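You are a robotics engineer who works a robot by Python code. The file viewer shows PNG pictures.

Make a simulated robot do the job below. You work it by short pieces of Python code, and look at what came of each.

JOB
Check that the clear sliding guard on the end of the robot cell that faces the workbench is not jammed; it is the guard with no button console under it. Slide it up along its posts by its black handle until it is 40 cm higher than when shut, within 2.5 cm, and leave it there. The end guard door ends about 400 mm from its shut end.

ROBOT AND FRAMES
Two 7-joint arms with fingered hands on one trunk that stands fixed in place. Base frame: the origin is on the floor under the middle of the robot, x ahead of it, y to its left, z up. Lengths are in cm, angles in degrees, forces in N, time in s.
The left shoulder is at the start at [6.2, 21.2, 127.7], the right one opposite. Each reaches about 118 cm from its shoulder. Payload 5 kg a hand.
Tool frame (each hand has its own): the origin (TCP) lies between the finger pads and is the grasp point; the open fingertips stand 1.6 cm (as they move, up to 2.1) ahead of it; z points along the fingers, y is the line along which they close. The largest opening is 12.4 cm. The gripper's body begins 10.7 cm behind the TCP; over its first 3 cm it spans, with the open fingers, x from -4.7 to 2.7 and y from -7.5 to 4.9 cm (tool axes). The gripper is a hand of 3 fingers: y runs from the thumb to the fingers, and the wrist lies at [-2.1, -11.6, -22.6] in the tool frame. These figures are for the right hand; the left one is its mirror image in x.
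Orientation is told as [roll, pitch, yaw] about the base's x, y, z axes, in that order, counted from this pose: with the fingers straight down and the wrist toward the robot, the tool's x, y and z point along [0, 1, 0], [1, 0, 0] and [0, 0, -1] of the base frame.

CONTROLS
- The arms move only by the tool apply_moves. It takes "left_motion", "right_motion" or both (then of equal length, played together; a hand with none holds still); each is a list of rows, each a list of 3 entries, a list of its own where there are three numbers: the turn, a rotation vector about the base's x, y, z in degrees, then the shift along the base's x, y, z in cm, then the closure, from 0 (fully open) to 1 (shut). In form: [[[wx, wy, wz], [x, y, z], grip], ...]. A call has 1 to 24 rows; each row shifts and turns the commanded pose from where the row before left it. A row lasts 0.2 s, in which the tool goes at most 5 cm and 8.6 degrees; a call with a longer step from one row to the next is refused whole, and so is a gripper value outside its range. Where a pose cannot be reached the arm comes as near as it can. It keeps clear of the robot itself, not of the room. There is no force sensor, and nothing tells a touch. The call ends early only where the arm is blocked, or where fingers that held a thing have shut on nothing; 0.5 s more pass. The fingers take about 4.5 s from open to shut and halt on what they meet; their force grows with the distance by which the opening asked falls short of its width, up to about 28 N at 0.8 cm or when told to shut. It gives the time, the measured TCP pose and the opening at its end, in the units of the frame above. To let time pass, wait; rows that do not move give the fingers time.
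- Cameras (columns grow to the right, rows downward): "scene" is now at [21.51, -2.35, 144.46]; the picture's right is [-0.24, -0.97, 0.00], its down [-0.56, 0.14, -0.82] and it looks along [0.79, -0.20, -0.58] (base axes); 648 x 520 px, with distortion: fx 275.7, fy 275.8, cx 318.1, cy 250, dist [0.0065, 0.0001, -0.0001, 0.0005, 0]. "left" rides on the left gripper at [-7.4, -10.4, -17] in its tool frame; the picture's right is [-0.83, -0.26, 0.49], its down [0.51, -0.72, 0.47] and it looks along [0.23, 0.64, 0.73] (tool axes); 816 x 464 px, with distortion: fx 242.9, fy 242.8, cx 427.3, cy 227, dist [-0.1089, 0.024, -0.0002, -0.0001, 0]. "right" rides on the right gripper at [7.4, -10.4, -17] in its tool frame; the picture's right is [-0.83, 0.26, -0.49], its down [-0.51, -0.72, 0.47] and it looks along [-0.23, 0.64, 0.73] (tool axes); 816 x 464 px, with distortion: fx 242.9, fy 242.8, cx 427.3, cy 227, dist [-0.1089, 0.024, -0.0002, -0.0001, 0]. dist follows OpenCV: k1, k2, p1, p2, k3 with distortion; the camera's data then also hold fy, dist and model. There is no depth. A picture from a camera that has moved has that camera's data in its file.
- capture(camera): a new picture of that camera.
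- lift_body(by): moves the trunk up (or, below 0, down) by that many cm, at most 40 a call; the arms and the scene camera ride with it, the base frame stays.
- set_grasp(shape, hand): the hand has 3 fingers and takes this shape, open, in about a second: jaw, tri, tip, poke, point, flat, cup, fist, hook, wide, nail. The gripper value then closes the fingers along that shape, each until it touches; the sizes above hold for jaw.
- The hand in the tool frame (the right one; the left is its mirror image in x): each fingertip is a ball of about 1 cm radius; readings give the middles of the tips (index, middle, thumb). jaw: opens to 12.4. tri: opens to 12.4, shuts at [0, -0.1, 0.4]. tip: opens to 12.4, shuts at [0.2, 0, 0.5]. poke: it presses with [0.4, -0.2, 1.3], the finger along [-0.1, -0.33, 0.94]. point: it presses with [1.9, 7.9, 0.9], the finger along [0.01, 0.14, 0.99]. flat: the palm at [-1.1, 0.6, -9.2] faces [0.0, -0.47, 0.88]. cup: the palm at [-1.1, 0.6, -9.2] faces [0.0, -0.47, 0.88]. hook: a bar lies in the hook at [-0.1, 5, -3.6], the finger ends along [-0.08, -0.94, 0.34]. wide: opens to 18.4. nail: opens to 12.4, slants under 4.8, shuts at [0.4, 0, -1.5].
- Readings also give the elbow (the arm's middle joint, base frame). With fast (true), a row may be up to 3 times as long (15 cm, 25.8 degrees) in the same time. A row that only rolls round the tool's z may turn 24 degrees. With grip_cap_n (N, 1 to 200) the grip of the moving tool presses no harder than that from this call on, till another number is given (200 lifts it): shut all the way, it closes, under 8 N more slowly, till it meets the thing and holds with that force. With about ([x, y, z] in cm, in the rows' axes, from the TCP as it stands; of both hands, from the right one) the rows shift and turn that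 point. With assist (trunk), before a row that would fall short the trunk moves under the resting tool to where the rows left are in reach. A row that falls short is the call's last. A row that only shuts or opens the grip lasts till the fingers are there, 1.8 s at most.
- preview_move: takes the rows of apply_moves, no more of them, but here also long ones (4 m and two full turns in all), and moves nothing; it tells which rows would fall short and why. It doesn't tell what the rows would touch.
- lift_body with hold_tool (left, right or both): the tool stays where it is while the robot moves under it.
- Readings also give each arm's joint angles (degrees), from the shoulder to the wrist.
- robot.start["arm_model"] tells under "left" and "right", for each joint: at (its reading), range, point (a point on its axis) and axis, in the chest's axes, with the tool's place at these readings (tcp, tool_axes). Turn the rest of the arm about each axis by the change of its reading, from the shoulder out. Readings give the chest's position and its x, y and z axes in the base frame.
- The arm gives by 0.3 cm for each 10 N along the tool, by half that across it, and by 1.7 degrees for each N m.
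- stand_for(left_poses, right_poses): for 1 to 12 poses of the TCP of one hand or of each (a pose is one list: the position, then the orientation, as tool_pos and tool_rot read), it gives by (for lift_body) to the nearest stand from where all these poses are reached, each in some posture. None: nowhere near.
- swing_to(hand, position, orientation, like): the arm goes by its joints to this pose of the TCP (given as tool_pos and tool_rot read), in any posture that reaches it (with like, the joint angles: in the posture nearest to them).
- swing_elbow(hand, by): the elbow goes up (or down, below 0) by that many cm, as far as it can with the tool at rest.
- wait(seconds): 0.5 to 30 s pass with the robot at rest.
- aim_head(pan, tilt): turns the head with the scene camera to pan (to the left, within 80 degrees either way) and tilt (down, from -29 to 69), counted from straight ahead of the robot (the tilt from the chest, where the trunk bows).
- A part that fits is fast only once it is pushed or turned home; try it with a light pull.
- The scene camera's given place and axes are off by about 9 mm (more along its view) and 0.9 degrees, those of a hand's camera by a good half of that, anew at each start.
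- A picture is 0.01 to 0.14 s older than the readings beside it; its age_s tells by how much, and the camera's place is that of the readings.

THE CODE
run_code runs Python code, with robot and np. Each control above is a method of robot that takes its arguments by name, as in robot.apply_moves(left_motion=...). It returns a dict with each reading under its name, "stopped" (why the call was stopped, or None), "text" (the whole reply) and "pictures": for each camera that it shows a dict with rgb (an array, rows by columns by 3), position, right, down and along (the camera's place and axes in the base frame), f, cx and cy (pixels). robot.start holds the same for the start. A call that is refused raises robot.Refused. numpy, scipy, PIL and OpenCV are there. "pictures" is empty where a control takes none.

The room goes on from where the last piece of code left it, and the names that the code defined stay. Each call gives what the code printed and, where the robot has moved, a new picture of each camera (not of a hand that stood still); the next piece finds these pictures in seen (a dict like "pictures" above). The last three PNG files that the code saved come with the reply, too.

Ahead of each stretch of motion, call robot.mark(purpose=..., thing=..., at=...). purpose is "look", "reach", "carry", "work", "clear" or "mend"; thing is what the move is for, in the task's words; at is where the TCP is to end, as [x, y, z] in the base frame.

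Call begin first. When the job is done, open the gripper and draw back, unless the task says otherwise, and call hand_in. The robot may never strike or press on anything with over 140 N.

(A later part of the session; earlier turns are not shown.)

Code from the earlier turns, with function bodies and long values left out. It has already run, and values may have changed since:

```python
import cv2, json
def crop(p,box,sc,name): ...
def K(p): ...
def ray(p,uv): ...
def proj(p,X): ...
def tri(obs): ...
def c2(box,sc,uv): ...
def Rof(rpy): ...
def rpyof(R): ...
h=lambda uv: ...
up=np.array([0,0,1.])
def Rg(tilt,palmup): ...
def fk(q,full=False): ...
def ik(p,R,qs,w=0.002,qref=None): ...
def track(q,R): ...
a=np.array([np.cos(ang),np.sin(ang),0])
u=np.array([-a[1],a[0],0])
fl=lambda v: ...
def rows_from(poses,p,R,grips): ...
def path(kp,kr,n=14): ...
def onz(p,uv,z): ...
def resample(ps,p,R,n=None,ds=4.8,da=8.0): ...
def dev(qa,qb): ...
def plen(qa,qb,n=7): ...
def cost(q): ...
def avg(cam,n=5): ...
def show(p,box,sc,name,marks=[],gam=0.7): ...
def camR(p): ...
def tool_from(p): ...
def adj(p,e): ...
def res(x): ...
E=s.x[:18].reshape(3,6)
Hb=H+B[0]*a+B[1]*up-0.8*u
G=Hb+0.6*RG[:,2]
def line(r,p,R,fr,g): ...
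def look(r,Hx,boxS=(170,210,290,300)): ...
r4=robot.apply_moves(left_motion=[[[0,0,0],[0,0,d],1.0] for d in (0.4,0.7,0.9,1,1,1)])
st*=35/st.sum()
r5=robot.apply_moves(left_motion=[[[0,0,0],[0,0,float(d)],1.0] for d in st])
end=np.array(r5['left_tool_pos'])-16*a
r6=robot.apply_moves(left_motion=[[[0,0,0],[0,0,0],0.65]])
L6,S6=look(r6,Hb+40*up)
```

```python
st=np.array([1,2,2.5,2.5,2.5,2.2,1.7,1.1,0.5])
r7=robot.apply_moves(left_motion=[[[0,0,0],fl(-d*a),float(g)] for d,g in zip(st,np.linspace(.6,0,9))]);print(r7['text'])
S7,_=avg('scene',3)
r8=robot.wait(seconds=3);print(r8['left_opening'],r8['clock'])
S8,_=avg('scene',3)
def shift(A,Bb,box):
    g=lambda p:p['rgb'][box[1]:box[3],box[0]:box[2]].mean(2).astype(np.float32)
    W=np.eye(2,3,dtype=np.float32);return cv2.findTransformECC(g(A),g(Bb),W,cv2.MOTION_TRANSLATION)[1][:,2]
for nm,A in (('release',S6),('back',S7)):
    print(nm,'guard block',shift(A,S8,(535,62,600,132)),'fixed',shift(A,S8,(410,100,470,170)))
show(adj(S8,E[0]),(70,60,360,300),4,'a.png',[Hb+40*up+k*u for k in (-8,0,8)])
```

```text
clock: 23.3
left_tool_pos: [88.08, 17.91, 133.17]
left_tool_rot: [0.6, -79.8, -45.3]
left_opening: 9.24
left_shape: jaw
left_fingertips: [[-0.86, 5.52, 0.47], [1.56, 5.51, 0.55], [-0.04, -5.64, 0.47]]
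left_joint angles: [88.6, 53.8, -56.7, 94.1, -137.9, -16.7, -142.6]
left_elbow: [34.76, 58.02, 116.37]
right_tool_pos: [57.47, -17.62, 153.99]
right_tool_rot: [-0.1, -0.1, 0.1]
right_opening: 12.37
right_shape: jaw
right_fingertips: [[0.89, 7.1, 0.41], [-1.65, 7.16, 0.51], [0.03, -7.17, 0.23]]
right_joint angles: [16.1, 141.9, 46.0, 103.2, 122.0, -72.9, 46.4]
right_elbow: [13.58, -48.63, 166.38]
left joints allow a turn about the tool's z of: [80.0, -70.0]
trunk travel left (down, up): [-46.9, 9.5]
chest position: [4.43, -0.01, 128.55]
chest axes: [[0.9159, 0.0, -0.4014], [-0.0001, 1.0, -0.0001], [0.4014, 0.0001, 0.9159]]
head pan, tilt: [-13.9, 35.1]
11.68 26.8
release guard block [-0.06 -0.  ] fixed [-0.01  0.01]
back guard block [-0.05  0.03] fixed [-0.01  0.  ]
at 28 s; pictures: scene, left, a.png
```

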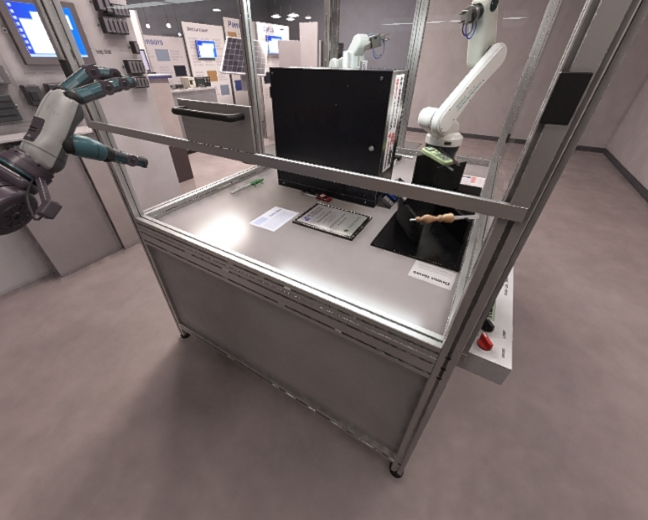

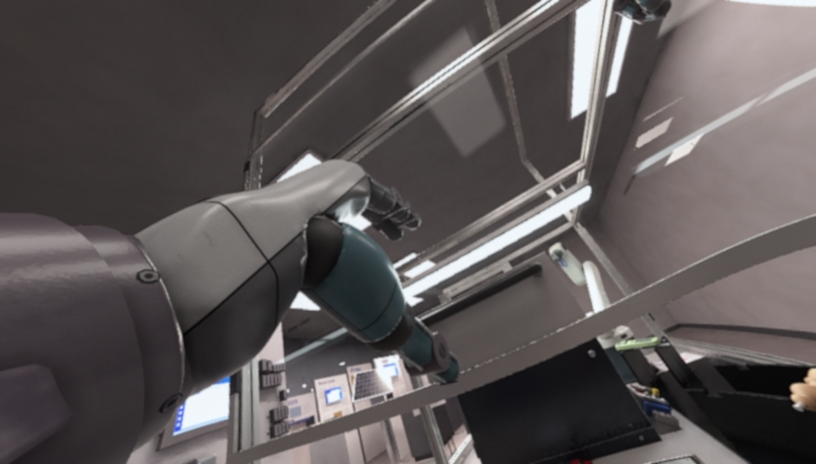

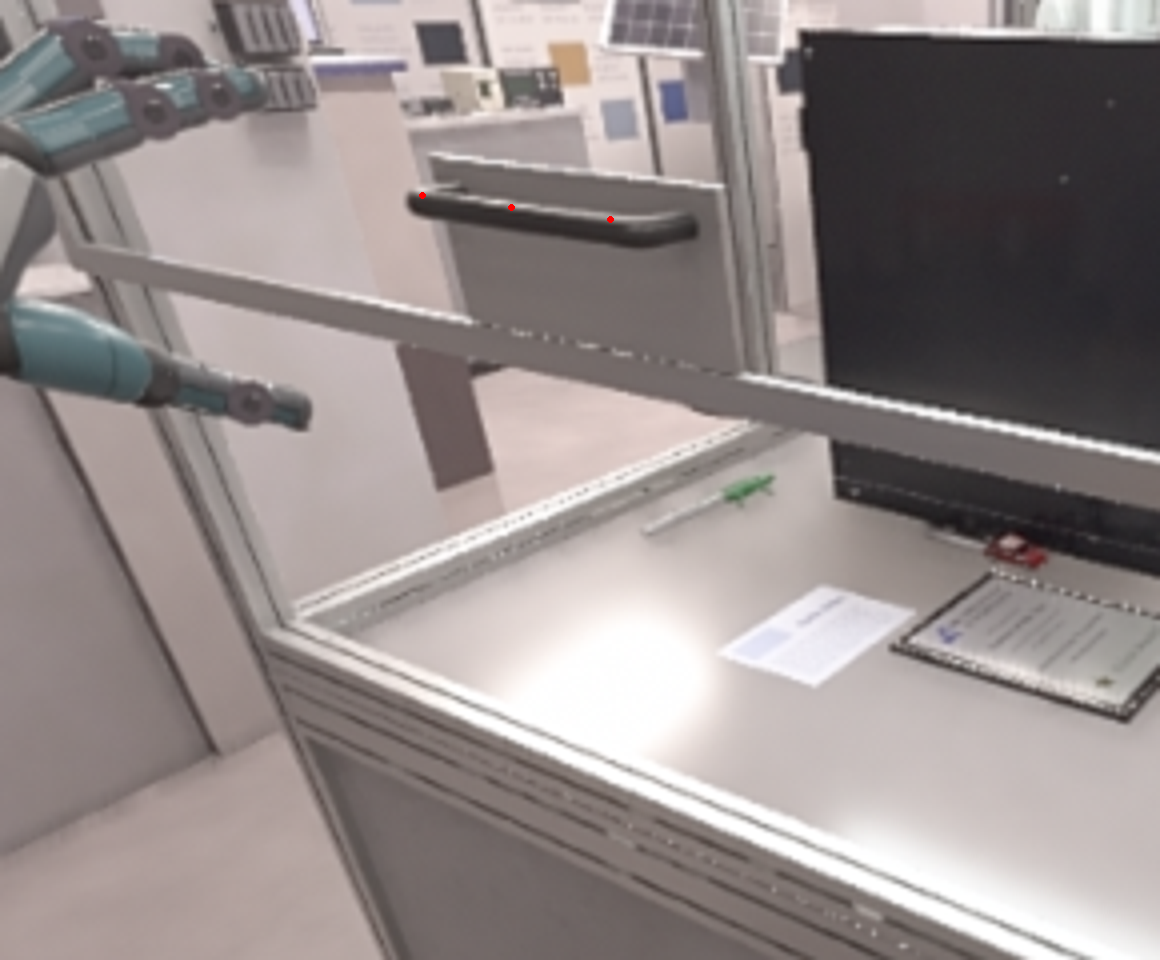

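Request:
hand_in()

```text
Handed in.
```

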